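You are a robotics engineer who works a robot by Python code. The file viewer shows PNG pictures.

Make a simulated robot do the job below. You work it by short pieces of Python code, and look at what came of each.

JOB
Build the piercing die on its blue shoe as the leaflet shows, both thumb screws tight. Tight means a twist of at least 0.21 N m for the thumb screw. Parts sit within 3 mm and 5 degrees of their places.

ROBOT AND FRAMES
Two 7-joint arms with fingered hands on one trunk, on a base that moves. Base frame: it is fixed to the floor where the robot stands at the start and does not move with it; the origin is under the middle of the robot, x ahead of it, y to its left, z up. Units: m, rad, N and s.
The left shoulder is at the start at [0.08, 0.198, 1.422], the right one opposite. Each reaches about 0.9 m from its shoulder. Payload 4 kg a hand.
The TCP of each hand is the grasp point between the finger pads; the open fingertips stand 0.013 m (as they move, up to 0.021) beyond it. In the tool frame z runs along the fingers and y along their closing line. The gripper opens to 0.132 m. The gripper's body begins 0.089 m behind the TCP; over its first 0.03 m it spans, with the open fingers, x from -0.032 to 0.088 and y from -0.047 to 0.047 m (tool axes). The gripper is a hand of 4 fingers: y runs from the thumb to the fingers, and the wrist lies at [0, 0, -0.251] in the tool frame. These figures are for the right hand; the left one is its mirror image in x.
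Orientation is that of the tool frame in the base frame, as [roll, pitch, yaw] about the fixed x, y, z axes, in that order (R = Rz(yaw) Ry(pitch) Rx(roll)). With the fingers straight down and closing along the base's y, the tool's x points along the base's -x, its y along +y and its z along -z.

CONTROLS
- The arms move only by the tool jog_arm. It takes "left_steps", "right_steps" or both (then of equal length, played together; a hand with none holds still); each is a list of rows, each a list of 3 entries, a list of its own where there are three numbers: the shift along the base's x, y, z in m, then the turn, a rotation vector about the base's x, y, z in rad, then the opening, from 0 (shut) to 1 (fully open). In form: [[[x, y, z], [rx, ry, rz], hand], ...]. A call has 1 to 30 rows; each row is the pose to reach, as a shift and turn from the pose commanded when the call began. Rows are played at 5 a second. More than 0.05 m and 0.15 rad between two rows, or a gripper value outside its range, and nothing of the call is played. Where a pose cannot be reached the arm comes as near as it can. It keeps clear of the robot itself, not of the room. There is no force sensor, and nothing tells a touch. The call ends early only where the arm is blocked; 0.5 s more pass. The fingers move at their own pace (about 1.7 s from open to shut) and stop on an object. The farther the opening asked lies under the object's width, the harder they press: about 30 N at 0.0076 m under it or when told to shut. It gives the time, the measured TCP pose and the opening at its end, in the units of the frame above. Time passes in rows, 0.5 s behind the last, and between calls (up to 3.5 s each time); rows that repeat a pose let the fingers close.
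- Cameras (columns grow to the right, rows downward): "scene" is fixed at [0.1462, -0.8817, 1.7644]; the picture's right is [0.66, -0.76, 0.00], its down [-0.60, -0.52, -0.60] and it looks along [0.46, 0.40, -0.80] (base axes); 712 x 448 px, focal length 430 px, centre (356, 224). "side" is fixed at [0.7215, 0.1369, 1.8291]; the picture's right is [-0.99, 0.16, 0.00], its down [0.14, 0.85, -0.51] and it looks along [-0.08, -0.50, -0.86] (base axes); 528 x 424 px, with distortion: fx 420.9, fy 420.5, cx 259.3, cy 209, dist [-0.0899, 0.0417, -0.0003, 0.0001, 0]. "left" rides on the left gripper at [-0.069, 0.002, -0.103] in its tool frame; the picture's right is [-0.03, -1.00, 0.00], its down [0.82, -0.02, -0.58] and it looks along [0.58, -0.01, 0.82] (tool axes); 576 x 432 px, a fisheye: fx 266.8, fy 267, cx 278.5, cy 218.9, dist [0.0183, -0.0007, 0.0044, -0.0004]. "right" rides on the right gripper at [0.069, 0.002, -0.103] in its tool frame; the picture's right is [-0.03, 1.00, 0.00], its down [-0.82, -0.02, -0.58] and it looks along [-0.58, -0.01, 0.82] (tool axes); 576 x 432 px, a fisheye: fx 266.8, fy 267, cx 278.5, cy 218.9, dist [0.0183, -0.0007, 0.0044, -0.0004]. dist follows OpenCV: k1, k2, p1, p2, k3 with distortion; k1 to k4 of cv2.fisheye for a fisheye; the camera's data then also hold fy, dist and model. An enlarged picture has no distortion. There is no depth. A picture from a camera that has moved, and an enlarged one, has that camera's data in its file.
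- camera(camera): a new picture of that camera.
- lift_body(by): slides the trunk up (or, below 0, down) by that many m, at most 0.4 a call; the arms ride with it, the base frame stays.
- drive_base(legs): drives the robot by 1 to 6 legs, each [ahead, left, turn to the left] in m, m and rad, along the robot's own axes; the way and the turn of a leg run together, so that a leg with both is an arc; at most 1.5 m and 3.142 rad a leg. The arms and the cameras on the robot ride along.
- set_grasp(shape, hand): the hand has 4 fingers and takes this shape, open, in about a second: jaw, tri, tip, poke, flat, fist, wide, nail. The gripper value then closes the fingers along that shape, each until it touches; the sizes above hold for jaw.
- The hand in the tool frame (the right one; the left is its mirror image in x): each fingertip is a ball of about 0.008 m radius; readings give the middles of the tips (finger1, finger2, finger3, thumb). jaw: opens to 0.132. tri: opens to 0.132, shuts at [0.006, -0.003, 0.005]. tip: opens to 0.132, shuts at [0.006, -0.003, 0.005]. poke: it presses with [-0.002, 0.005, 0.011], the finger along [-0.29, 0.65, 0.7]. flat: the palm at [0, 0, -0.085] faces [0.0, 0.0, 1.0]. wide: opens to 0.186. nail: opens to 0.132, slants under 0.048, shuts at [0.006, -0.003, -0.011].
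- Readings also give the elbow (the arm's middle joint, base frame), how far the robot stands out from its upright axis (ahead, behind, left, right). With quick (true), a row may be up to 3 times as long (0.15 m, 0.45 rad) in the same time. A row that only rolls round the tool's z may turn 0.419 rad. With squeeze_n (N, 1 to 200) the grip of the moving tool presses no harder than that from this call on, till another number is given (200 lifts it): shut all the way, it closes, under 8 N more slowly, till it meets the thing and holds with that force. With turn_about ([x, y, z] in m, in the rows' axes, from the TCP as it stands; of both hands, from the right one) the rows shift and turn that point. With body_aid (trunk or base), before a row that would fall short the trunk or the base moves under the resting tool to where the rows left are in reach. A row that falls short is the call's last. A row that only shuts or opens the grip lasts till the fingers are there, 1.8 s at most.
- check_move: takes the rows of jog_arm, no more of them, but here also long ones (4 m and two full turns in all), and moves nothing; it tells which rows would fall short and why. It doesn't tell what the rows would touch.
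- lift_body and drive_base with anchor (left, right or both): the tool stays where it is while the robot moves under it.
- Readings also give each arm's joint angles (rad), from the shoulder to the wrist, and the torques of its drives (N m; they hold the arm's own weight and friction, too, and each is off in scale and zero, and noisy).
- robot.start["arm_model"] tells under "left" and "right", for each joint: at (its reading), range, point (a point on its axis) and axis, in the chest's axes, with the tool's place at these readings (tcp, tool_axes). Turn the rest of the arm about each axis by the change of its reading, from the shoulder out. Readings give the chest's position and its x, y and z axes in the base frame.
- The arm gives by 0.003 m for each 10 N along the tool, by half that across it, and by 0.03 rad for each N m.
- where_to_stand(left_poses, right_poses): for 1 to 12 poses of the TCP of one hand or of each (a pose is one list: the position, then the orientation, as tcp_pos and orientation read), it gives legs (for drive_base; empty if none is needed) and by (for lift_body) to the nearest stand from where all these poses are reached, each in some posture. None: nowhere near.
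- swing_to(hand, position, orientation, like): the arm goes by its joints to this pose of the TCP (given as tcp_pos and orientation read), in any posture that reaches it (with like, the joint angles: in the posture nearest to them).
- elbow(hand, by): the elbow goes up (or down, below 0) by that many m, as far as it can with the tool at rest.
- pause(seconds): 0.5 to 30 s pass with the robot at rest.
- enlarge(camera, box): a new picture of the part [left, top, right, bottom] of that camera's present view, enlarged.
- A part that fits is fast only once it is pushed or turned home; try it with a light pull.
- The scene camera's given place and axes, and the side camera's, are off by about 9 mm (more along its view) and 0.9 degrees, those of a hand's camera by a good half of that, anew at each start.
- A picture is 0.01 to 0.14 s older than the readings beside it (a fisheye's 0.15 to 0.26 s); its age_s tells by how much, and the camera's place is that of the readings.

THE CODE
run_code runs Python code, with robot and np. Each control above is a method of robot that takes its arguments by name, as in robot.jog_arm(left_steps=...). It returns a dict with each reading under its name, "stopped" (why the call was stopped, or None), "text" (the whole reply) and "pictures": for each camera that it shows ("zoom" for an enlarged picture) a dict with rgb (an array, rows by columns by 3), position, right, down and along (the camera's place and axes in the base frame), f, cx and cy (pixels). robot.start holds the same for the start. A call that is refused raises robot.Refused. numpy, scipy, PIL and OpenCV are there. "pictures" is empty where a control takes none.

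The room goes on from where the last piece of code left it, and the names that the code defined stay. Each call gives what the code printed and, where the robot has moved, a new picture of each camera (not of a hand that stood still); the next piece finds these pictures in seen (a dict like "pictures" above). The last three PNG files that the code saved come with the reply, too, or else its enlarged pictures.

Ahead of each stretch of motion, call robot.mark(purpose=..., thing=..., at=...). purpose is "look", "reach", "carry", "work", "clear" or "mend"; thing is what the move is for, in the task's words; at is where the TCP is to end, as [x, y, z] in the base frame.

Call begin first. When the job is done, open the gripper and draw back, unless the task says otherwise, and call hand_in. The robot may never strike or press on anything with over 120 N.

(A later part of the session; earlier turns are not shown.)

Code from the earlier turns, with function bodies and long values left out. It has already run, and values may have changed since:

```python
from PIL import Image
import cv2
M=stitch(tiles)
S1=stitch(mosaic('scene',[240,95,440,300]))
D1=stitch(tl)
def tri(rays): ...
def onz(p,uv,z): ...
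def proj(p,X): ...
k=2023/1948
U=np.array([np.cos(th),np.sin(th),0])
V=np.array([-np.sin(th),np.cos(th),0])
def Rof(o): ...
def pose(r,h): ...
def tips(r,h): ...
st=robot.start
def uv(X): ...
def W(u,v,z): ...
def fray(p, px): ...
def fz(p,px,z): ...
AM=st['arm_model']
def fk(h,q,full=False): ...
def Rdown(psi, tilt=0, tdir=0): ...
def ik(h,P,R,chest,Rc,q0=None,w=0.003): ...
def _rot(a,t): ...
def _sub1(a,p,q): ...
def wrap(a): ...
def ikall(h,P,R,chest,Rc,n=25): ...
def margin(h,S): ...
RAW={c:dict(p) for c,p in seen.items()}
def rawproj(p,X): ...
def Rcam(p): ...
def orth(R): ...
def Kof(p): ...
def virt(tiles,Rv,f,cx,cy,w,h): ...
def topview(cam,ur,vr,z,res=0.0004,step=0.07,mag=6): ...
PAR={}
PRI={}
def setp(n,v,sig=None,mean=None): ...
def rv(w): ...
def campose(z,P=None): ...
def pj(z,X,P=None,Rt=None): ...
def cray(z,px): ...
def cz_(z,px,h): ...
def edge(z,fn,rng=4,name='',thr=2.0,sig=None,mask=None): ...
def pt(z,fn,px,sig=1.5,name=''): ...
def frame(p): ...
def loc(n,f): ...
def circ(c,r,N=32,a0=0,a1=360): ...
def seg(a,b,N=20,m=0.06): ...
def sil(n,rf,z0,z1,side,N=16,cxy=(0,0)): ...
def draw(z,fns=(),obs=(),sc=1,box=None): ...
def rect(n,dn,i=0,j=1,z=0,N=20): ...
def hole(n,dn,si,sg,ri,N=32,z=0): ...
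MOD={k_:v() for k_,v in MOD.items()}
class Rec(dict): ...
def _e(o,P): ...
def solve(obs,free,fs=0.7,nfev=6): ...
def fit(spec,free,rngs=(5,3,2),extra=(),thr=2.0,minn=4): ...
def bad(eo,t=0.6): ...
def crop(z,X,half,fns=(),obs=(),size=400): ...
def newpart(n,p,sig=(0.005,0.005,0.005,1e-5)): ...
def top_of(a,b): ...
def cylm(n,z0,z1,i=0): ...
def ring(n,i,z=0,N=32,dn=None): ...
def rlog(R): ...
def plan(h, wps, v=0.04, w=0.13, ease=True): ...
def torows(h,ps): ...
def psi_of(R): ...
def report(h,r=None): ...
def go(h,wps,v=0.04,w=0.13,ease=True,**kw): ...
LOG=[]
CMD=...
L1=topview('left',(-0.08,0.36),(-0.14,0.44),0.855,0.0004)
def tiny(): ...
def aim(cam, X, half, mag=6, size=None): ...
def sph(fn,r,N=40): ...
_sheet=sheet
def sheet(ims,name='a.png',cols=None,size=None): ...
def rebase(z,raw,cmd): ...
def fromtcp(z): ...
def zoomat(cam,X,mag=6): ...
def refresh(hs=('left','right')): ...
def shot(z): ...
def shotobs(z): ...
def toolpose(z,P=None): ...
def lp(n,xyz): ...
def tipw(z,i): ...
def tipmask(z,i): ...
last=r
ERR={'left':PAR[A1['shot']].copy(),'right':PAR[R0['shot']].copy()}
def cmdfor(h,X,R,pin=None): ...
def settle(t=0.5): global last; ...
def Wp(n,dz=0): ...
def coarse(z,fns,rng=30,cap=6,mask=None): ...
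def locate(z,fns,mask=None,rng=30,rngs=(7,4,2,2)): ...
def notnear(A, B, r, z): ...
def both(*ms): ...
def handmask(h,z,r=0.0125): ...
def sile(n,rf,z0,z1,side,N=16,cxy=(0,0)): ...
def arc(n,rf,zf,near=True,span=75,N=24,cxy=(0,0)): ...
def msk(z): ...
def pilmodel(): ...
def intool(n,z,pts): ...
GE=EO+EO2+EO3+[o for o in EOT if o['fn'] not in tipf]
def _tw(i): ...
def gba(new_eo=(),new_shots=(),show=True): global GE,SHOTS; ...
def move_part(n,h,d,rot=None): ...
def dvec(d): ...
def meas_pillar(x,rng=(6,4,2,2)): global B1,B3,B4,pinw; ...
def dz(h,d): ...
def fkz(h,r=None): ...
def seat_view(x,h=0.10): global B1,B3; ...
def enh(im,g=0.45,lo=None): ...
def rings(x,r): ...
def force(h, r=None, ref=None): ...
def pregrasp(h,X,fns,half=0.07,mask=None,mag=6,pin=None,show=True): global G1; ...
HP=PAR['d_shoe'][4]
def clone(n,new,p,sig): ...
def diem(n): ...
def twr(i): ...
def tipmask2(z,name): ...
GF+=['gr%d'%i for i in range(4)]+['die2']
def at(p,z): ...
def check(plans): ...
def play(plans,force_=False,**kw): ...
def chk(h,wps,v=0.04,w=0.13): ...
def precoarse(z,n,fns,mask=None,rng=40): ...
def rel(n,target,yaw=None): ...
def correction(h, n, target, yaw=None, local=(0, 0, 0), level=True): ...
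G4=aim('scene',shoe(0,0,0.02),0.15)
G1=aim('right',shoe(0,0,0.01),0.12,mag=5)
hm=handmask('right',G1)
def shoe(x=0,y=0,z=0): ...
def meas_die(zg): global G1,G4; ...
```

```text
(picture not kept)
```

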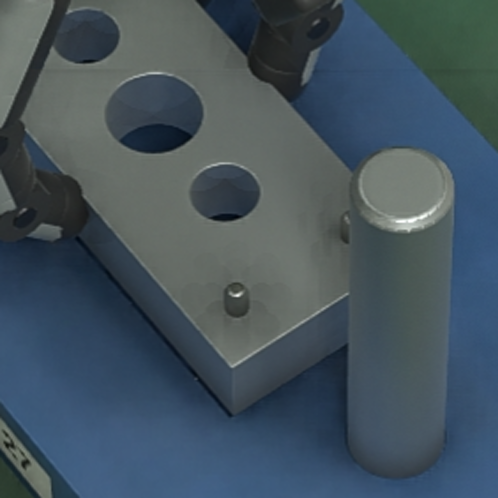

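```python
SH4=rect('shoe','d_shoe',N=70)
hm=both(handmask('right',G1),notnear(shoe(HP,0,0),shoe(HP,0,0.106),0.012,G1)); hm4=both(handmask('right',G4),notnear(shoe(-HP,0,0),shoe(-HP,0,0.106),0.014,G4))
setp('d_t',[0.0218],0.001)
hb=[loc('hd',lambda P,a=a,b=b:seg([a[0]*P['d_die'][0]/2,a[1]*P['d_die'][1]/2,-P['d_t'][0]],[b[0]*P['d_die'][0]/2,b[1]*P['d_die'][1]/2,-P['d_t'][0]],30)) for a,b in [((-1,1),(0,1))]]
eo,sd=fit([(G1,MOD['hd']+SH4,hm),(G4,MOD['hd'],hm4)],['hd',G1['shot']],(6,4,3,2),thr=1.2); rel('hd',shoe(),PAR['shoe'][3]); print(PAR[G1['shot']],sd,bad(eo))
print([(o['name'],int(o['keep'].sum()),round(float(np.median(o['e'])),2)) for o in eo])
sheet([crop(G1,shoe(0.1,0,0.0),0.08,SH4+MOD['hd'],eo,size=700),crop(G4,shoe(-0.05,0,0.01),0.04,MOD['hd']+MOD['shoe']+rect('hd','d_die',z=-0.0218),eo,size=700)],'a.png')
```

```text
hd - target mm [-0.21 -1.39 23.19] yaw -0.0021 tilt [ 0.0023 -0.0055]
[ 0.0046  0.0009 -0.0013 -0.0025 -0.0011  0.0023] {'hd': array([0.    , 0.0001, 0.    , 0.0006, 0.0007, 0.0021]), ('right', 63.3): array([0.0004, 0.0008, 0.0005, 0.0001, 0.0001, 0.    ])} [('right0', 0.6), ('right3', 0.8), ('right4', 0.8), ('right6', 0.7), ('scene0', 0.6)]
[('right0', 10, 0.32), ('right1', 20, 0.2), ('right2', 12, -0.09), ('right3', 20, 0.42), ('right4', 29, -0.69), ('right5', 19, -0.22), ('right6', 29, -0.61), ('right7', 27, -0.12), ('right8', 53, -0.23), ('right9', 26, 0.03), ('scene0', 4, -0.62), ('scene2', 7, 0.06), ('scene3', 11, -0.13), ('scene4', 32, -0.06), ('scene5', 22, 0.16), ('scene6', 32, 0.1)]
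at 64 s; pictures: a.png
```

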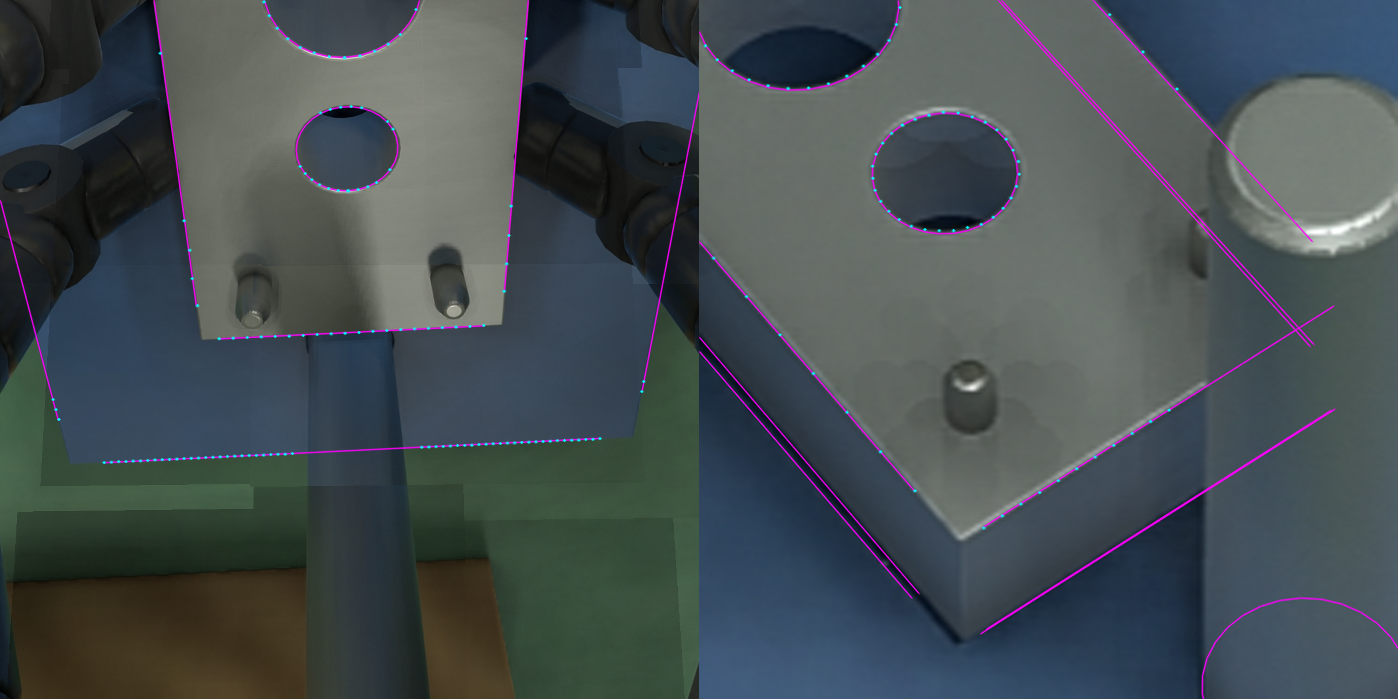

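```python
c=CMD['right'][0]+0.0014*V+0.0000*U; ref=last; z0=fkz('right')
robot.mark(purpose='carry',thing='die block',at=list(c-[0,0,0.009]))
play({'right':[(c,CMD['right'][1],0.0)]*2+[(c-[0,0,d_],CMD['right'][1],0.0) for d_ in (0.002,0.005,0.008,0.0095)]}); print('fk dz',fkz('right')-z0,'F',force('right',ref=ref))
G4=aim('scene',shoe(0,0,0.02),0.15)
setp('hd',list(uv(shoe(0,0,0.016)))+[PAR['shoe'][3],0,0],[0.0005,0.0005,0.003,0.01,0.01,0.01])
eo,sd=fit([(G4,MOD['hd'],hm4)],['hd'],(6,4,3,2)); rel('hd',shoe(),PAR['shoe'][3])
sheet([crop(G4,shoe(-0.04,0,0.01),0.06,MOD['hd'],size=500)],'a.png')
```

```text
right t 65.2 cmd [0.0079 0.0091 0.862 ] psi 270.4 read-cmd mm [1.1 0.5 9.1] rot [ 0.001 -0.004  0.003] open 0.0494 chest z 1.4239
   q [-0.579, -0.529, 0.656, 1.581, 2.379, 2.133, -0.168] tau [-2.17, 5.01, 7.2, 2.7, 0.58, 0.01, 0.15]
fk dz [ 0.0021  0.003  -0.0032] F [-1.5534 -4.6374 23.1181]
hd - target mm [ 1.29 -0.66 18.97] yaw 0.0068 tilt [0.0003 0.0046]
at 65 s; pictures: scene, side, a.png
```

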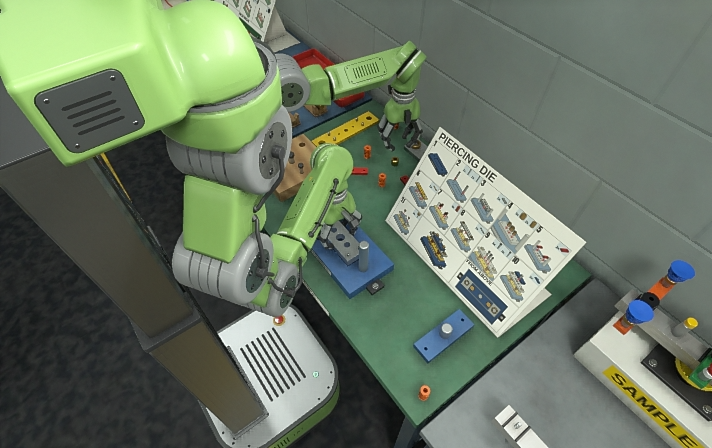

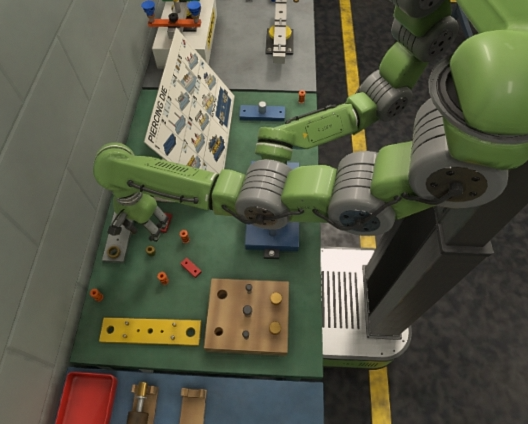

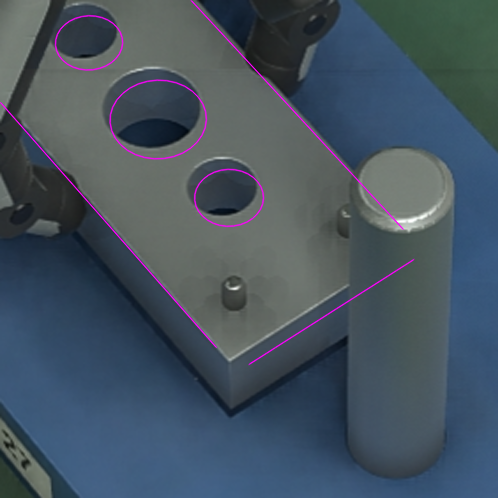

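```python
def meas_die(zg,dzh):
    global G1,G4,hm,hm4,eo
    ERR['right'][5]=dzh
    settle(); G4=aim('scene',shoe(0,0,0.02),0.15); refresh(['right']); G1=aim('right',shoe(0,0,0.01),0.12,mag=5)
    hm=both(handmask('right',G1),notnear(shoe(HP,0,0),shoe(HP,0,0.106),0.012,G1)); hm4=both(handmask('right',G4),notnear(shoe(-HP,0,0),shoe(-HP,0,0.106),0.014,G4))
    setp('hd',list(uv(shoe(0,0,zg)))+[PAR['shoe'][3],0,0],[0.002,0.002,0.003,0.02,0.02,0.02]); tiny()
    e=locate(G1,SH4,hm,rng=40,rngs=(12,7,4,2)); precoarse(G1,'hd',MOD['hd'],hm)
    eo,sd=fit([(G1,MOD['hd'],hm)],['hd'],(12,6,3,2)); rel('hd',shoe(),PAR['shoe'][3])
    eo,sd=fit([(G1,MOD['hd']+SH4,hm),(G4,MOD['hd'],hm4)],['hd',G1['shot']],(5,4,3,2),thr=1.2); rel('hd',shoe(),PAR['shoe'][3]); ERR['right']=PAR[G1['shot']].copy()
meas_die(0.022,0.009)
def pocket(z): return crop(z,shoe(0.07,0,0),0.04,rect('shoe','d_shoe',2,3),size=500)
sheet([crop(G4,shoe(-0.05,0,0.01),0.04,rect('shoe','d_shoe',2,3)+rect('hd','d_die',z=-0.0218),size=500),enh(crop(L1,shoe(0,0,0),0.08,size=500),0.7),enh(crop(S1,shoe(0,0,0),0.08,size=500),0.7)],'a.png')
```

```text
locate ('right', 65.2) [ 4.8 -3.2 -0.8 -1.3 -0.3  9.7] sd [0.8 0.9 0.5 0.1 0.2 0.1] n 106 med 0.16 coarse [ 15 -11]
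hd - target mm [ 0.72  1.01 21.8 ] yaw -0.0005 tilt [0.0027 0.0002]
hd - target mm [ 0.84  1.2  21.76] yaw -0.0015 tilt [0.002  0.0004]
at 66 s; pictures: scene, side, t.png, a.png
```

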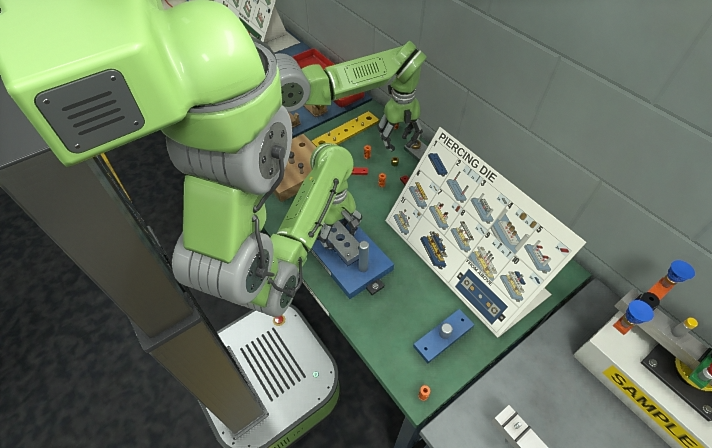

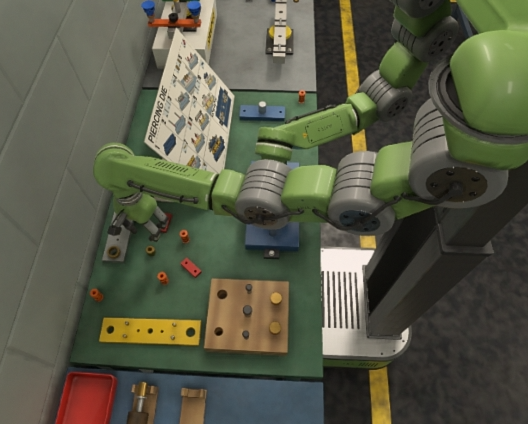

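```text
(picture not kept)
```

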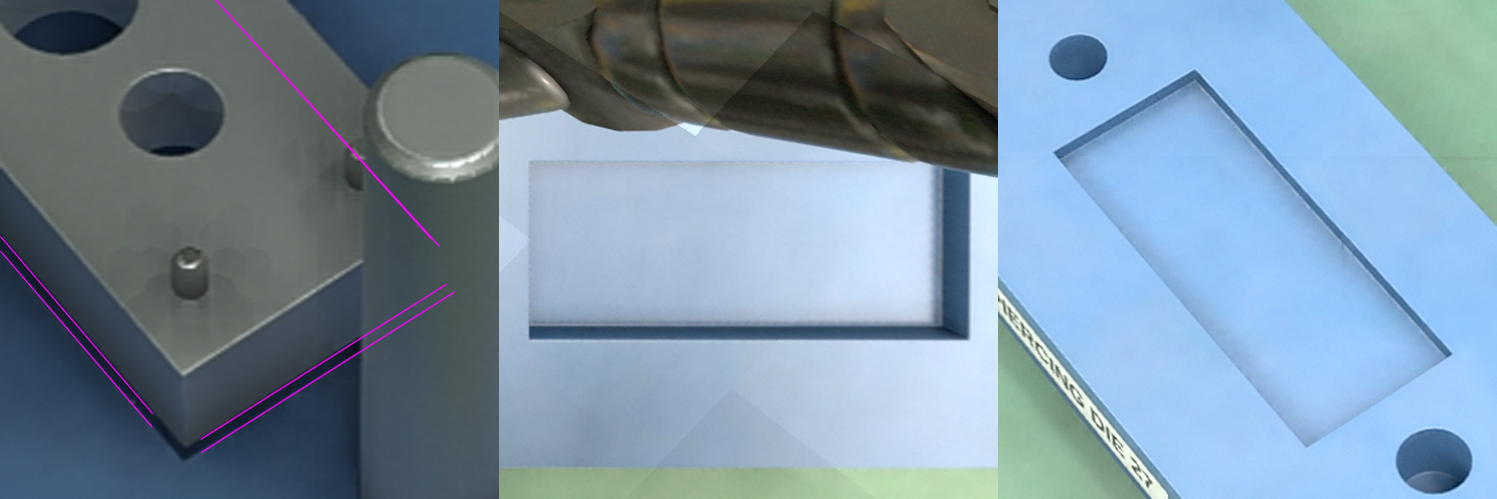

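```python
c=CMD['right'][0]; Rr=CMD['right'][1]; sl=-0.0008*U-0.0012*V
play({'right':[(c+[0,0,0.003],Rr,0.0)]+[(c+[0,0,0.003]+sl*a,Rr,0.0) for a in (0.3,0.6,0.9,1.2,1.5,1.8)]}); print('fk dz',fkz('right')-z0,'F',force('right',ref=ref))
meas_die(0.019,0.004)
sheet([crop(G4,shoe(-0.05,0,0.01),0.04,rect('shoe','d_shoe',2,3)+MOD['hd'],size=500)],'a.png')
```

```text
right t 67.2 cmd [0.0064 0.007  0.865 ] psi 270.4 read-cmd mm [1.  1.6 6.1] rot [ 0.001 -0.004  0.003] open 0.0494 chest z 1.4229
   q [-0.576, -0.539, 0.658, 1.59, 2.379, 2.133, -0.171] tau [-0.7, 2.05, 7.09, 3.33, -0.36, 0.54, 0.19]
fk dz [ 0.0004  0.0009 -0.0025] F [ 4.3459  4.8968 12.7039]
locate ('right', 67.2) [ 4.7 -3.6 -0.2 -0.1  1.   7. ] sd [0.9 1.  0.6 0.1 0.3 0.1] n 101 med 0.11 coarse [ -2 -26]
hd - target mm [ 0.29  0.59 21.79] yaw 0.0004 tilt [ 0.0051 -0.0044]
hd - target mm [ 0.38  0.71 21.8 ] yaw -0.0001 tilt [ 0.0031 -0.0087]
at 68 s; pictures: scene, side, t.png, a.png
```

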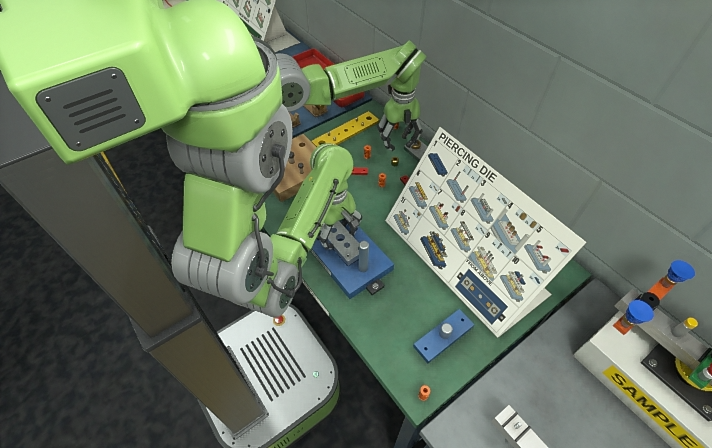

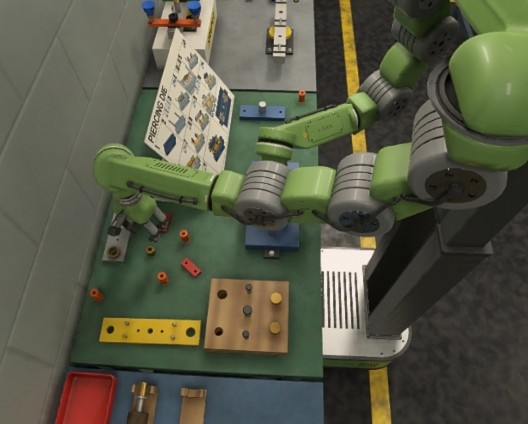

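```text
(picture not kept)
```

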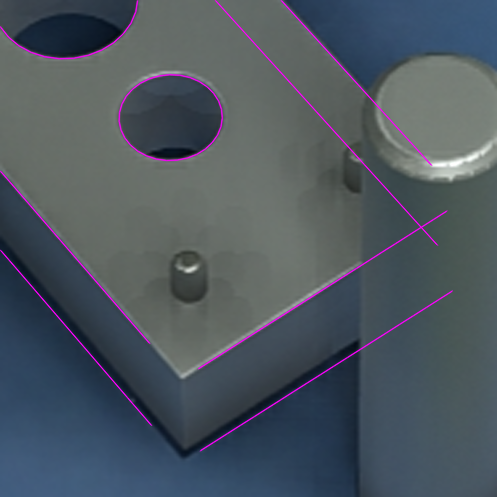

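```python
c=CMD['right'][0]; sl=-0.0009*U-0.0010*V
play({'right':[(c+[0,0,0.0005]+sl*a,Rr,0.0) for a in (0.25,0.5,0.75,1.0,1.25,1.5)]}); print('fk dz',fkz('right')-z0,'F',force('right',ref=ref))
meas_die(0.019,0.004)
sheet([crop(G4,shoe(-0.05,0,0.01),0.04,rect('shoe','d_shoe',2,3)+MOD['hd'],size=500)],'a.png')
```

```text
right t 69.1 cmd [0.0051 0.0055 0.8655] psi 270.4 read-cmd mm [2.2 1.5 0.9] rot [-0.    -0.002  0.003] open 0.0494 chest z 1.4223
   q [-0.579, -0.541, 0.648, 1.592, 2.388, 2.117, -0.159] tau [-1.63, 2.27, 10.47, 5.54, -0.18, 1.59, 0.19]
fk dz [-0.0017  0.0004 -0.0061] F [10.407   6.2009 -1.2477]
locate ('right', 69.1) [ 3.4 -2.1 -1.   0.2  1.3  2.3] sd [0.7 0.9 0.4 0.1 0.2 0.1] n 103 med 0.15 coarse [-5 11]
hd - target mm [-0.46 -0.62 17.5 ] yaw -0.0009 tilt [ 0.0006 -0.012 ]
hd - target mm [-0.47 -0.28 17.08] yaw -0.0023 tilt [ 0.0037 -0.0092]
at 70 s; pictures: scene, right, side, t.png, a.png
```

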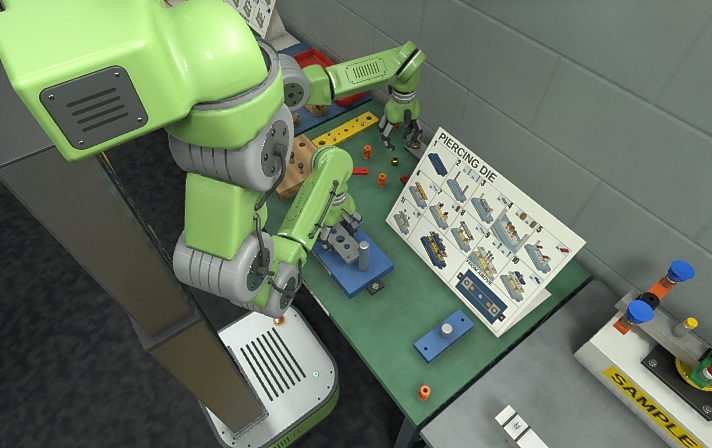

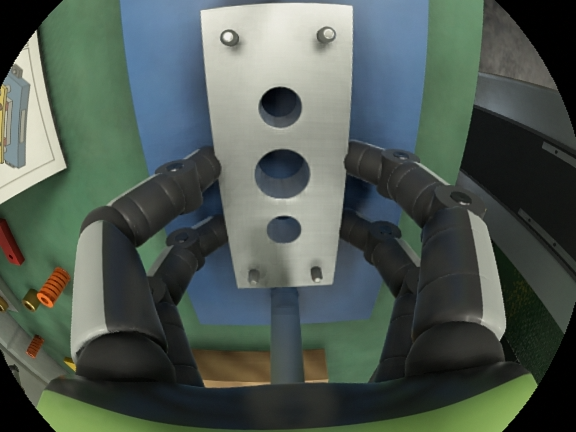

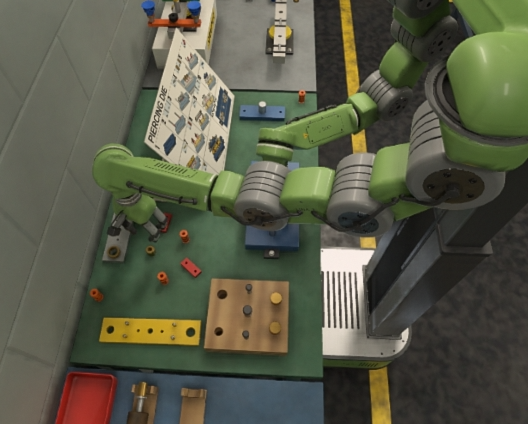

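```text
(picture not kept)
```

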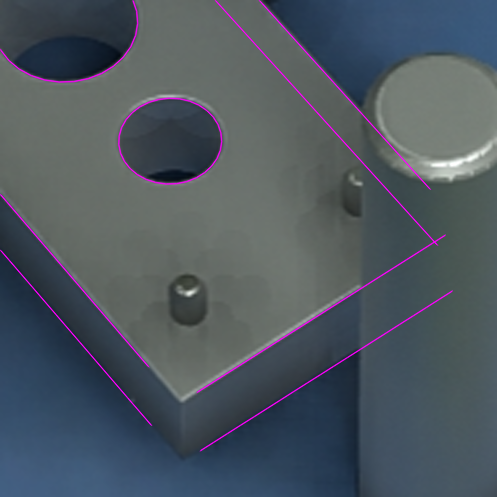

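```python
robot.mark(purpose='work',thing='die block',at=list(dz('right',-0.002)))
go('right',[(dz('right',-0.0065)+0.0013*U+0.0008*V,None,None)],v=0.003); print('F',force('right',ref=ref))
meas_die(0.016,0.006)
```

```text
right t 70.6 cmd [0.0064 0.0063 0.859 ] psi 270.4 read-cmd mm [1.3 0.7 5.7] rot [0.    0.    0.002] open 0.0494 chest z 1.4228
   q [-0.576, -0.531, 0.642, 1.581, 2.391, 2.112, -0.159] tau [-0.35, 2.02, 6.82, 2.9, -0.22, 0.88, 0.14]
F [ 4.2019  4.8901 13.601 ]
locate ('right', 70.6) [ 3.5 -0.1 -0.9 -1.   0.9  7.1] sd [1.  0.9 0.6 0.1 0.3 0.1] n 102 med 0.08 coarse [-8 -4]
hd - target mm [-0.5  -0.29 15.79] yaw -0.0009 tilt [0.0011 0.0019]
hd - target mm [-0.38 -0.22 15.81] yaw -0.0022 tilt [0.0004 0.0003]
at 71 s; pictures: scene, side, t.png
```

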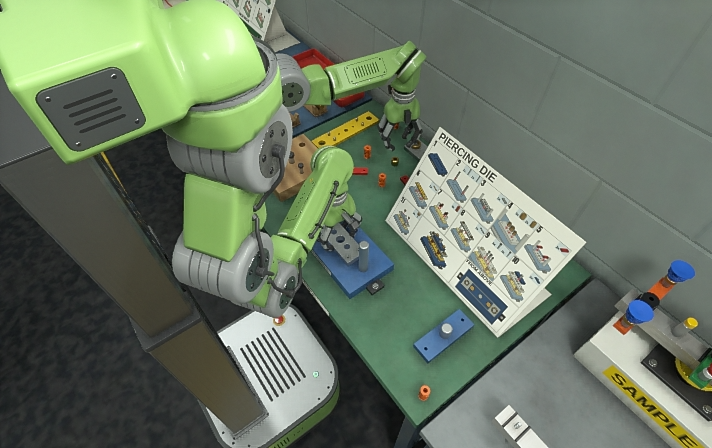

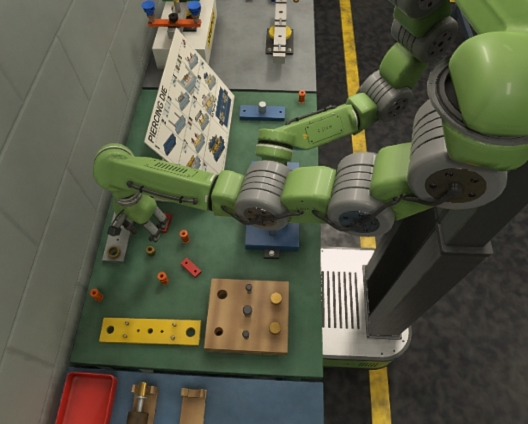

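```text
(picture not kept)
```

```python
setp('dieS',list(PAR['hd'][:4]),[0.0005,0.0005,0.0005,0.003]); MOD['dieS']=diem('dieS')
robot.mark(purpose='clear',thing='die block',at=list(W(0.09,-0.29,1.0)))
Rr=CMD['right'][1]; c=CMD['right'][0]
play({'right':[(c+[0,0,0.004],Rr,0.0),(c+[0,0,0.005],Rr,0.068),(c+[0,0,0.005],Rr,0.068),(c+[0,0,0.005],Rr,0.068)]})
c=CMD['right'][0]; ERR['right'][5]=0.0017
wr=[(c+[0,0,0.03],None,None,0.02),(c+[0,0,0.1]+0.01*U,None,None),(W(0.06,-0.04,1.0),Rdown(270),None),(W(0.09,-0.29,1.0),Rdown(280),None)]
Rb=Rdown(279); Pb=cmdfor('left',Wp('bush',0.088),Rb)
play({'right':plan('right',wr,v=0.045),'left':plan('left',[(Pb,Rb,None)],w=0.06)}); settle(); refresh()
Bh=aim('left',W(0.38,-0.27,0.83),0.13); sheet([Bh],'a.png',1,700)
```

```text
right t 73.0 cmd [0.0064 0.0063 0.864 ] psi 270.4 read-cmd mm [ 1.5 -1.2  1.6] rot [-0.003 -0.002  0.002] open 0.0692 chest z 1.4228
   q [-0.572, -0.534, 0.644, 1.581, 2.388, 2.115, -0.164] tau [-1.14, 4.73, 9.49, 4.3, 0.04, 0.24, 0.13]
right t 76.2 cmd [ 0.09 -0.29  1.  ] psi 280.0 read-cmd mm [-0.4 -0.4 -0.4] rot [ 0.002 -0.005 -0.002] open 0.0675 chest z 1.4173
   q [0.461, -0.553, 1.3, 1.199, 2.143, 2.524, -1.635] tau [-1.66, 8.28, 13.9, 4.68, 0.09, 0.11, 0.18]
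left t 76.2 cmd [0.325  0.136  0.9345] psi 279.0 read-cmd mm [-2.4 -0.7  1.1] rot [ 0.003 -0.001 -0.001] open 0.0341 chest z 1.4173
   q [-0.223, 0.62, 0.342, 0.648, 2.498, 1.963, -0.265] tau [2.36, 15.43, 12.26, 5.49, -0.27, 0.06, 0.0]
at 77 s; pictures: scene, right, left, side, a.png
```

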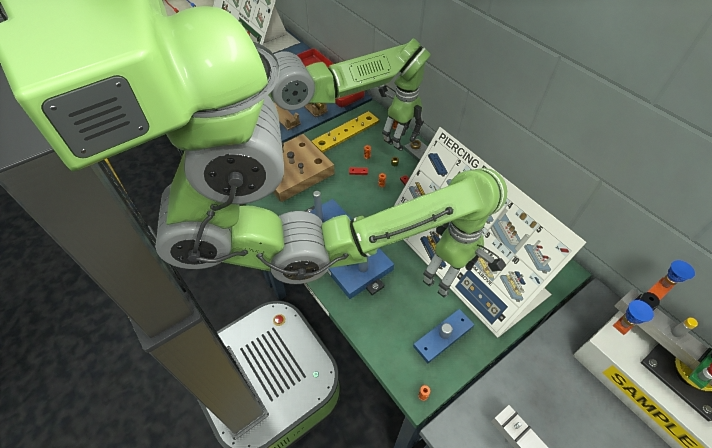

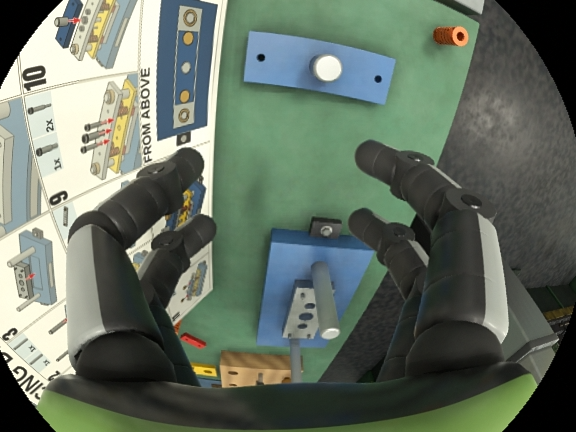

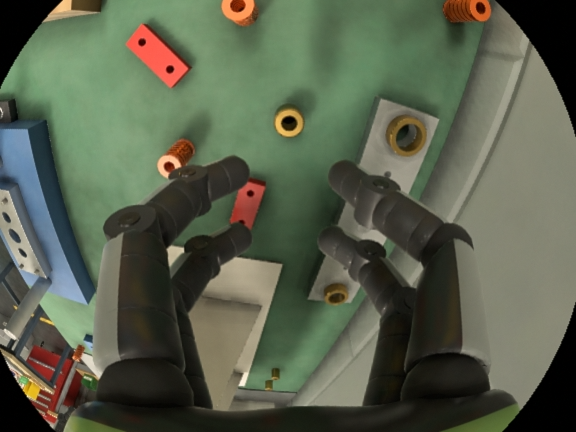

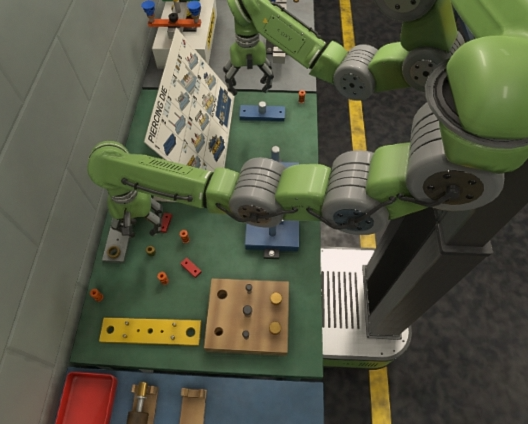

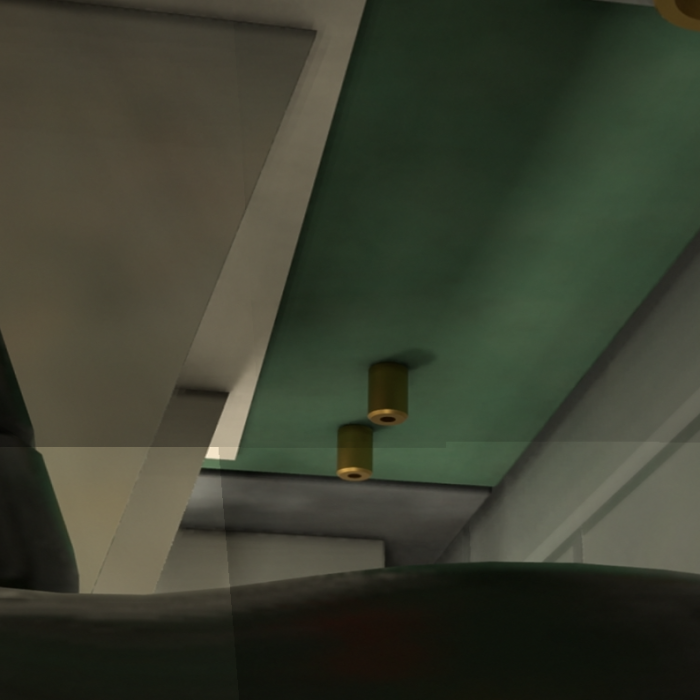

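```python
# rails
def railm(n): return rect(n,'d_rail',N=12)+[hole(n,'d_rail',2,s,3,20) for s in(1,-1)]
sL=1450/1400
def tri2(a,b): return tri([cray(D1,np.array(a)*k),cray(L1,np.array(b)*sL)])[0]
for n,(h1,h2) in {'rail1':(((720,1086),(603,333)),((771,1133),(556,391))),'rail2':(((588,885),(827,161)),((609,824),(902,171)))}.items():
    A,B=uv(tri2(*h1)),uv(tri2(*h2)); setp(n,list((A+B)/2)+[np.arctan2(A[1]-B[1],A[0]-B[0])],[0.005,0.005,0.005,0.1]); MOD[n]=railm(n); print(np.linalg.norm(A-B))
setp('d_rail',[0.0555,0.021,0.0155,0.003],0.003)
eR,sd=fit([(D1,MOD['rail1']+MOD['rail2']),(L1,MOD['rail1']+MOD['rail2']),(S1,MOD['rail1'])],['rail1','rail2','d_rail'],(6,4,2,2)); print(PAR['rail1'],PAR['rail2'],PAR['d_rail'],bad(eR))
G1=aim('left',W(0.32,0.15,0.835),0.14,mag=5); hm=handmask('left',G1)
e=locate(G1,MOD['gry']+MOD['bush']+MOD['spr2']+MOD['rail1']+MOD['rail2'],hm,rng=50,rngs=(12,7,4,2))
GF+=['rail1','rail2','d_rail']; PRI['gry']=(PAR['gry'].copy(),np.full(4,0.02)); gba(e+eR,[G1],show=False); ERR['left']=PAR[G1['shot']].copy(); HP=PAR['d_shoe'][4]
e=locate(G1,MOD['gry']+MOD['bush']+MOD['spr2']+MOD['rail1']+MOD['rail2'],hm,rng=5,rngs=(4,2))
for n in('shoe','gry','d_gry','bush','d_bush','rail1','rail2','spr1','spr2','spr3','yel','top'): print(n,PAR[n])
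ZT=PAR['shoe'][2]-0.0262; s=Bh['rgb'].shape[0]/700
for nm,px in [('b1',(388,417)),('b2',(354,474))]: print(nm,uv(cz_(Bh,np.array(px)*s,PAR['bush'][2])))
for nm,px in [('table corner',(493,487)),('base corner',(236,461)),('fin2',(226,393)),('fin1',(316,31)),('table edge',(699,232))]: print(nm,uv(cz_(Bh,np.array(px)*s,ZT)))
sheet([draw(G1,MOD['gry']+MOD['bush']+MOD['spr2']+MOD['rail1']+MOD['rail2'],e)],'a.png',1,700)
```

```text
0.03476562898278328
0.03392561485384388
[ 0.2112  0.1886  0.8241 -0.6848] [0.2993 0.0638 0.8307 1.4403] [0.056  0.022  0.0171 0.0033] [('left1', 1.7), ('left3', 0.7), ('left4', 0.8), ('scene5', 0.7)]
locate ('left', 76.2) [-2.1 -8.5  0.6 -4.7 -0.4  2.1] sd [1.  0.8 0.2 0.1 0.1 0.1] n 174 med 0.65 coarse [19 -4]
locate ('left', 76.2) [-1.7 -4.9  0.5 -3.2 -0.4  1.9] sd [1.  0.7 0.2 0.1 0.1 0.1] n 185 med 0.27 coarse [ 1 -1]
shoe [ 0.0053 -0.0053  0.8505  1.5783]
gry [ 0.4147  0.0729  0.843  -1.5634]
d_gry [0.2385 0.0578 0.0288 0.0079 0.005  0.0576 0.0033]
bush [ 0.3224  0.1537  0.8428 -0.    ]
d_bush [0.0112 0.0061]
rail1 [ 0.2117  0.189   0.8239 -0.6836]
rail2 [0.3002 0.064  0.8304 1.4401]
spr1 [ 0.2365  0.1102  0.859  -0.    ]
spr2 [ 0.2741  0.2308  0.8585 -0.    ]
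spr3 [ 0.4348  0.2851  0.859  -0.    ]
yel [0.286  0.3625 0.8309 0.0364]
top [ 0.0549 -0.3479  0.839   0.0061]
b1 [ 0.3972 -0.3094  0.8428]
b2 [ 0.3953 -0.3825  0.8428]
table corner [ 0.4747 -0.4453  0.8243]
base corner [ 0.3462 -0.4289  0.8243]
fin2 [ 0.3351 -0.3422  0.8243]
fin1 [ 0.3388 -0.0892  0.8243]
table edge [ 0.4736 -0.1743  0.8243]
at 77 s; pictures: a.png
```

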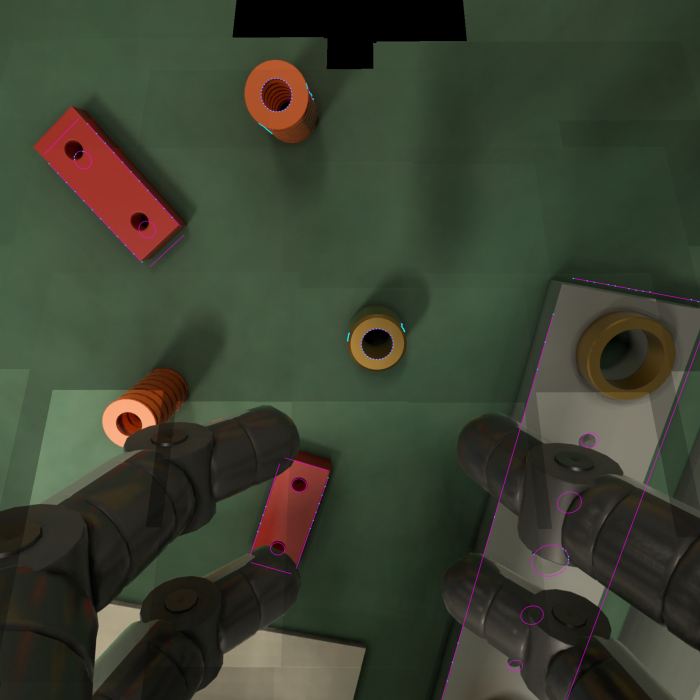

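```python
GE=[o for o in GE if not any(o is x for x in eR)]
badf=MOD['rail1']+MOD['rail2']; GE=[o for o in GE if not any(o['fn'] is f for f in badf)]
for n,(h1,h2) in {'rail1':((720,1086),(771,1133)),'rail2':((588,885),(609,824))}.items():
    A,B=[uv(cz_(D1,np.array(h)*k,0.832)) for h in(h1,h2)]; setp(n,list((A+B)/2)+[np.arctan2(A[1]-B[1],A[0]-B[0])],[0.005,0.005,0.005,0.1])
setp('d_rail',[0.0555,0.0215,0.0168,0.003],0.003)
eR,sd=fit([(D1,MOD['rail1']+MOD['rail2']),(L1,MOD['rail1']+MOD['rail2']),(S1,MOD['rail1']),(G1,MOD['rail1']+MOD['rail2'],hm)],['rail1','rail2','d_rail'],(8,5,3,2)); print(PAR['rail1'],PAR['rail2'],PAR['d_rail'],bad(eR))
gba(eR,show=False); print(PAR['rail1'],PAR['rail2'],PAR['bush'],PAR[G1['shot']]); ERR['left']=PAR[G1['shot']].copy()
SM=aim('scene',W(0.36,-0.66,0.95),0.26,mag=3); DM=aim('side',W(0.36,-0.66,0.95),0.3,mag=4)
sheet([SM,DM],'a.png',2,800); print(SM['rgb'].shape,DM['rgb'].shape)
```

```text
[ 0.2107  0.1921  0.8306 -0.6828] [0.3002 0.0641 0.8304 1.44  ] [0.0559 0.0222 0.017  0.0033] [('side2', 1.0), ('left2', 1.1), ('left4', 1.7), ('left5', 1.5)]
[ 0.2104  0.1921  0.8309 -0.683 ] [0.3001 0.0643 0.8308 1.437 ] [ 0.3224  0.1537  0.8429 -0.    ] [ 0.0003  0.0004  0.001  -0.0027 -0.0007  0.0024]
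(619, 619, 3) (642, 642, 3)
at 77 s; pictures: a.png
```

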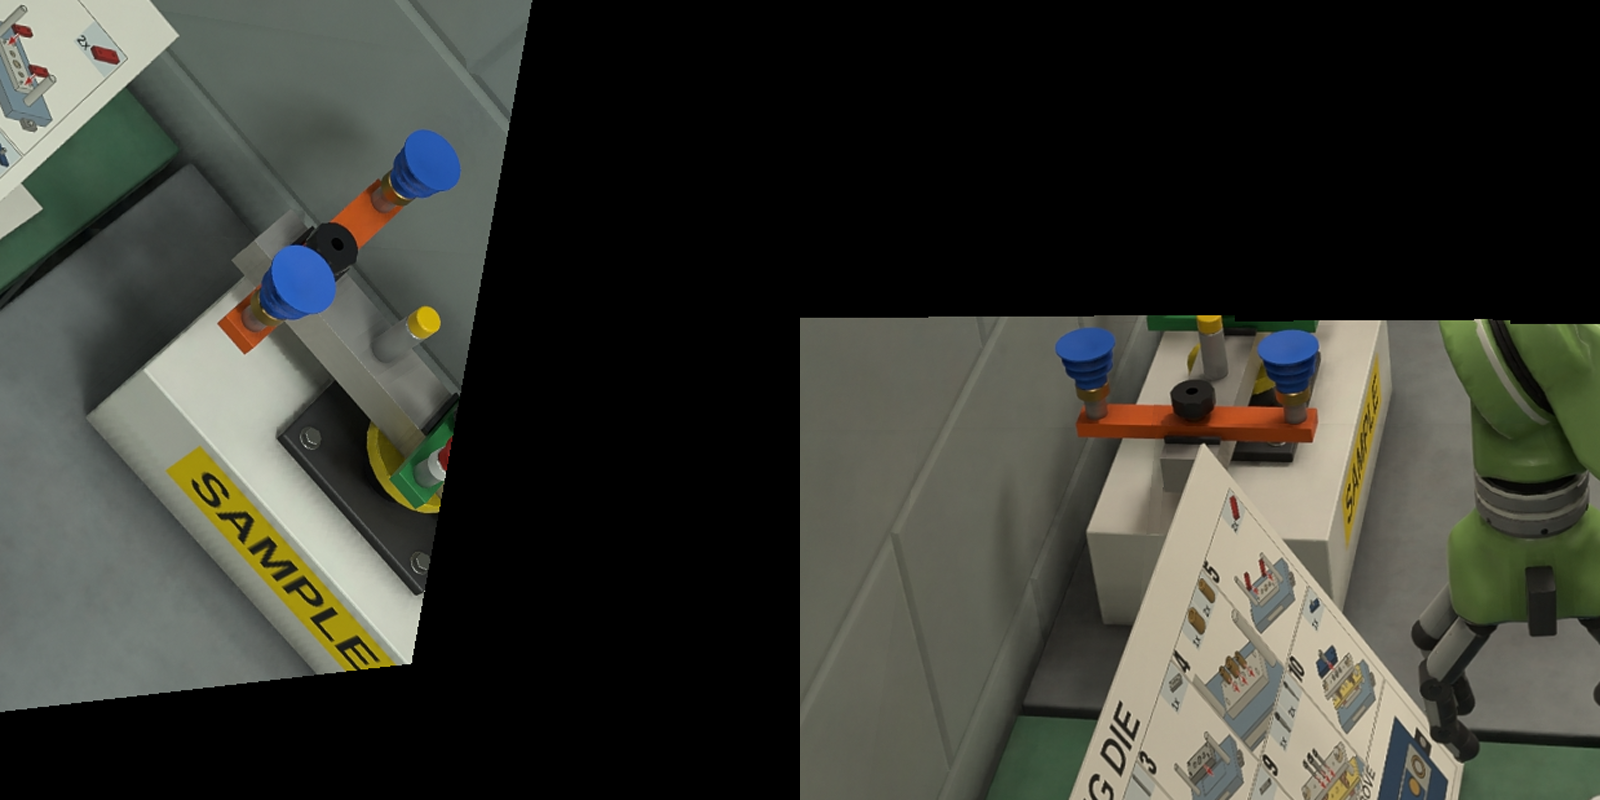

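```python
sa,sb=619/800,642/800
for nm,a,b in [('leafTR',(178,35),(1202,445)),('cupNear',(303,279),(1288,346)),('cupFar',(430,160),(1086,345)),('boxTopNear',(147,371),(1326,542)),('beamEndTop',(233,260),(1222,457)),('barNearCorner',(219,322),(1317,424)),('knob',(337,243),(1192,391))]:
    X,e_=tri([cray(SM,np.array(a)*sa),cray(DM,(np.array(b)-[800,0])*sb)]); print(nm,uv(X),round(e_[0],4))
for nm,a,b in [('leafTL',(1206,194),(479,400)),('leafBL',(879,759),(908,749))]: print(nm,uv(tri([cray(S1,a),cray(D1,np.array(b)*k)])[0]))
# wall: joint of the blocks seen by the scene and the side camera
print('wall joint',[ (uv(X),np.round(e_[0],4)) for X,e_ in [tri([cray(S1,(1029,112)),cray(D1,np.array((92,1207))*k)])]])
print('wall joint',[ (uv(X),np.round(e_[0],4)) for X,e_ in [tri([cray(dict(M,cam='scene'),(1333,372)),cray(DM,(np.array((1032,585))-[800,0])*sb)])]])
Wl=aim('left',W(0.5,0.1,0.9),0.2,mag=2); sheet([Wl,crop(D1,W(0.48,0.2,0.86),0.15,size=600)],'a.png',2,600)
```

```text
leafTR [ 0.3032 -0.4256  1.0857] 0.0003
cupNear [ 0.2764 -0.5726  1.0632] 0.0002
cupFar [ 0.4196 -0.5709  1.0623] 0.0003
boxTopNear [ 0.2614 -0.5557  0.9081] 0.0009
beamEndTop [ 0.3193 -0.5403  0.9858] 0.0073
barNearCorner [ 0.2581 -0.5612  1.0053] 0.002
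knob [ 0.3485 -0.5717  1.0251] 0.0001
leafTL [ 0.308  -0.0064  1.0849]
leafBL [ 0.1579 -0.0054  0.826 ]
wall joint [(array([0.4772, 0.2667, 0.8697]), np.float64(0.001))]
wall joint [(array([ 0.4188, -0.3395,  1.0761]), np.float64(0.0398))]
at 77 s; pictures: a.png
```

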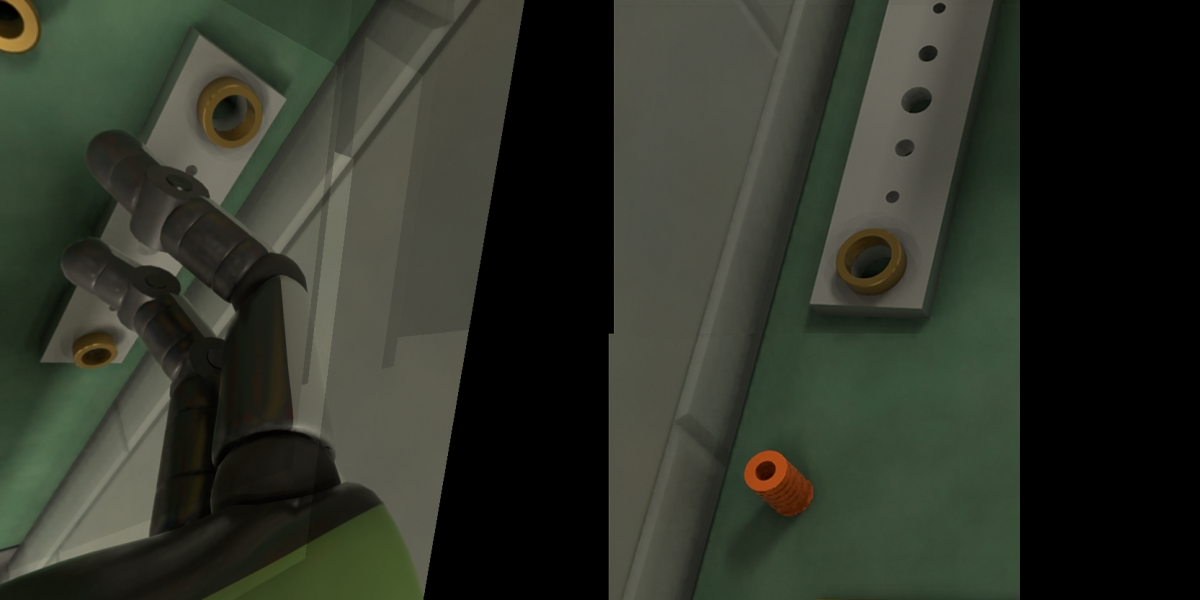

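```python
import os,glob
fs=sorted(f for f in os.listdir('.') if 'zoom' not in f); print(len(fs),fs[:150])
print(len(LOG),[l[0] for l in LOG])
```

```text
20 ['.link', '.mark', '.new', '.shown', 'D1.png', 'S1.png', 'a.png', 'b.png', 'c.png', 'fit.py', 'fit2.py', 'fit3.py', 'leaf.png', 'leafM.png', 'leafR.png', 'mv.py', 'now.json', 'pics', 'printed.txt', 't.png']
35 [7.1, 8.8, 10.8, 12.3, 16.9, 18.3, 20.5, 22.1, 23.6, 25.8, 27.1, 28.2, 29.5, 33.4, 34.4, 36.1, 39.2, 42.0, 42.8, 45.8, 48.1, 50.0, 51.2, 53.6, 54.7, 55.8, 59.3, 61.4, 63.3, 65.2, 67.2, 69.1, 70.6, 73.0, 76.2]
at 77 s; pictures: none, as the robot has not moved
```

```python
fs=sorted((f for f in os.listdir('pics') if 'zoom' not in f),key=lambda f:int(f.split('_')[0]) if f.split('_')[0].isdigit() else -1); print(len(fs),[f for f in fs if 'scene' in f or 'side' in f])
im=Image.open('pics/'+[f for f in fs if 'scene' in f][-1]); print(im.info)
```

```text
328 ['000_scene.png', '000_scene.json', '000_side.json', '000_side.png', '001_scene.png', '001_side.png', '001_side.json', '001_scene.json', '103_scene.json', '103_scene.png', '103_side.json', '103_side.png', '205_scene.json', '205_side.png', '205_side.json', '205_scene.png', '208_side.json', '208_scene.json', '208_scene.png', '208_side.png', '275_scene.png', '275_side.json', '275_scene.json', '275_side.png', '315_scene.png', '315_side.json', '315_side.png', '315_scene.json', '337_scene.png', '337_scene.json', '337_side.json', '337_side.png', '363_side.png', '363_scene.png', '363_side.json', '363_scene.json', '426_scene.json', '426_scene.png', '426_side.png', '426_side.json', '456_scene.json', '456_side.png', '456_side.json', '456_scene.png', '486_scene.json', '486_side.png', '486_side.json', '486_scene.png', '516_side.json', '516_scene.png', '516_side.png', '516_scene.json',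 '519_scene.png', '519_side.json', '519_side.png', '519_scene.json', '522_scene.png', '522_scene.json', '522_side.json', '522_side.png', '564_side.json', '564_scene.png', '564_side.png', '564_scene.json', '591_scene.json', '591_scene.png', '591_side.json', '591_side.png', '594_scene.png', '594_scene.json', '594_side.json', '594_side.png', '606_scene.json', '606_scene.png', '606_side.json', '606_side.png', '745_scene.json', '745_scene.png', '745_side.json', '745_side.png', '748_side.png', '748_scene.json', '748_side.json', '748_scene.png', '802_side.json', '802_scene.json', '802_side.png', '802_scene.png', '804_side.json', '804_side.png', '804_scene.json', '804_scene.png', '807_side.png', '807_scene.png', '807_side.json', '807_scene.json', '810_scene.png', '810_side.json', '810_side.png', '810_scene.json', '864_scene.png', '864_side.json', '864_scene.json', '864_side.png', '941_scene.json', '941_side.png', '941_scene.png', '941_side.json', '1014_side.png', '1014_side.json', '1014_scene.png', '1014_scene.json', '1021_scene.json', '1021_scene.png', '1021_side.png', '1021_side.json', '1092_side.png', '1092_side.json', '1092_scene.png', '1092_scene.json', '1165_scene.png', '1165_side.json', '1165_side.png', '1165_scene.json', '1238_side.json', '1238_side.png', '1238_scene.json', '1238_scene.png', '1311_scene.json', '1311_side.json', '1311_scene.png', '1311_side.png', '1323_scene.json', '1323_side.png', '1323_scene.png', '1323_side.json']
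{}
at 77 s; pictures: none, as the robot has not moved
```

```python
def links(h,q,chest,Rc):
    m=AM[h]; R=Rc.copy(); t=np.array(chest,float); out=[]
    for i in range(7):
        a=np.array(m['axis'][i]); a=a/np.linalg.norm(a); p=np.array(m['point'][i]); Ri=rv(a*(q[i]-m['at'][i]))
        t=R@(p-Ri@p)+t; R=R@Ri; out.append((R.copy(),t.copy()))
    return out
def lframe(h,link):
    # canonical axes of a link at the model's readings (right arm; the left is mirrored)
    m=AM[h]; A=np.array(m['axis']); s=1 if h=='right' else -1; w0=np.array(m['point'][5])
    a5=s*A[4]; a6=-s*A[5]; a7=-s*A[6]   # forward along the forearm, back out of the wrist, up out of the hand
    if link==4: ex=a5/np.linalg.norm(a5); ez=a6-ex*(ex@a6)
    if link==5: ex=a7/np.linalg.norm(a7); ez=a6-ex*(ex@a6)
    if link==3: ex=a5/np.linalg.norm(a5); ez=np.array([0,0,1.])-ex*ex[2]
    ez/=np.linalg.norm(ez); return w0,np.stack([ex,s*np.cross(ez,ex),ez],1)
def rawpj(cam,X):
    z=dict(RAW[cam]); z['cam']=cam; R,t=campose(z); c=(X-t)@R; n=c[:,:2]/c[:,2:]
    if cam=='side': k_=z['dist']; r2=(n*n).sum(1,keepdims=True); n=n*(1+k_[0]*r2+k_[1]*r2*r2)
    return n*z['f']+[z['cx']-0.5,z['cy']-0.5]
byT={l[0]:l[2] for l in LOG}; byT[0]=st
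pairs=[('001',0),('208',7.1),('337',12.3),('363',16.9),('456',20.5),('564',33.4),('591',39.2),('606',45.8),('745',48.1),('802',53.6),('810',55.8),('864',59.3),('1323',76.2)]
def gmask(im):
    hsv=cv2.cvtColor(im,cv2.COLOR_RGB2HSV); m=((hsv[...,0]>35)&(hsv[...,0]<56)&(hsv[...,1]>60)&(hsv[...,2]>45)).astype(np.uint8)
    return cv2.morphologyEx(cv2.morphologyEx(m,cv2.MORPH_OPEN,np.ones((2,2))),cv2.MORPH_CLOSE,cv2.getStructuringElement(cv2.MORPH_ELLIPSE,(11,11)))
MS={(n,c):gmask(np.array(Image.open('pics/%s_%s.png'%(n,c)).convert('RGB'))) for n,_ in pairs for c in('scene','side')}
VOX={}; ims=[]
for link,xr in [(4,(-0.22,0.06)),(5,(-0.10,0.08))]:
    g=np.stack(np.meshgrid(np.arange(*xr,0.004),np.arange(-0.09,0.09,0.004),np.arange(-0.09,0.11,0.004),indexing='ij'),-1); sh=g.shape[:3]; g=g.reshape(-1,3); miss=np.zeros(len(g)); cnt=np.zeros(len(g))
    for n,t_ in pairs:
        r_=byT[t_]
        for h in('left','right'):
            Lk=links(h,r_[h+'_joint angles'],r_['chest position'],np.array(r_['chest axes']).T); w0,F=lframe(h,link)
            corr_=np.array(r_[h+'_tcp_pos'])-(Lk[6][0]@np.array(AM[h]['tcp'])+Lk[6][1])
            X=(w0+g@F.T)@Lk[link][0].T+Lk[link][1]+corr_
            for c in('scene','side'):
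                q=np.round(rawpj(c,X)).astype(int); m=MS[n,c]; ok=(q[:,0]>=0)&(q[:,1]>=0)&(q[:,0]<m.shape[1])&(q[:,1]<m.shape[0])
                cnt+=ok; miss[ok]+=m[q[ok,1],q[ok,0]]==0
    fr=(miss/np.maximum(cnt,1)).reshape(sh); VOX[link]=(g,fr)
    for ax in(1,2): ims.append(cv2.applyColorMap((np.clip(fr.min(ax).T[::-1]*3,0,1)*255).astype(np.uint8),cv2.COLORMAP_JET))
_sheet([cv2.resize(i,None,fx=8,fy=8,interpolation=cv2.INTER_NEAREST) for i in ims],'a.png',2)
```

```text
at 77 s; pictures: a.png
```

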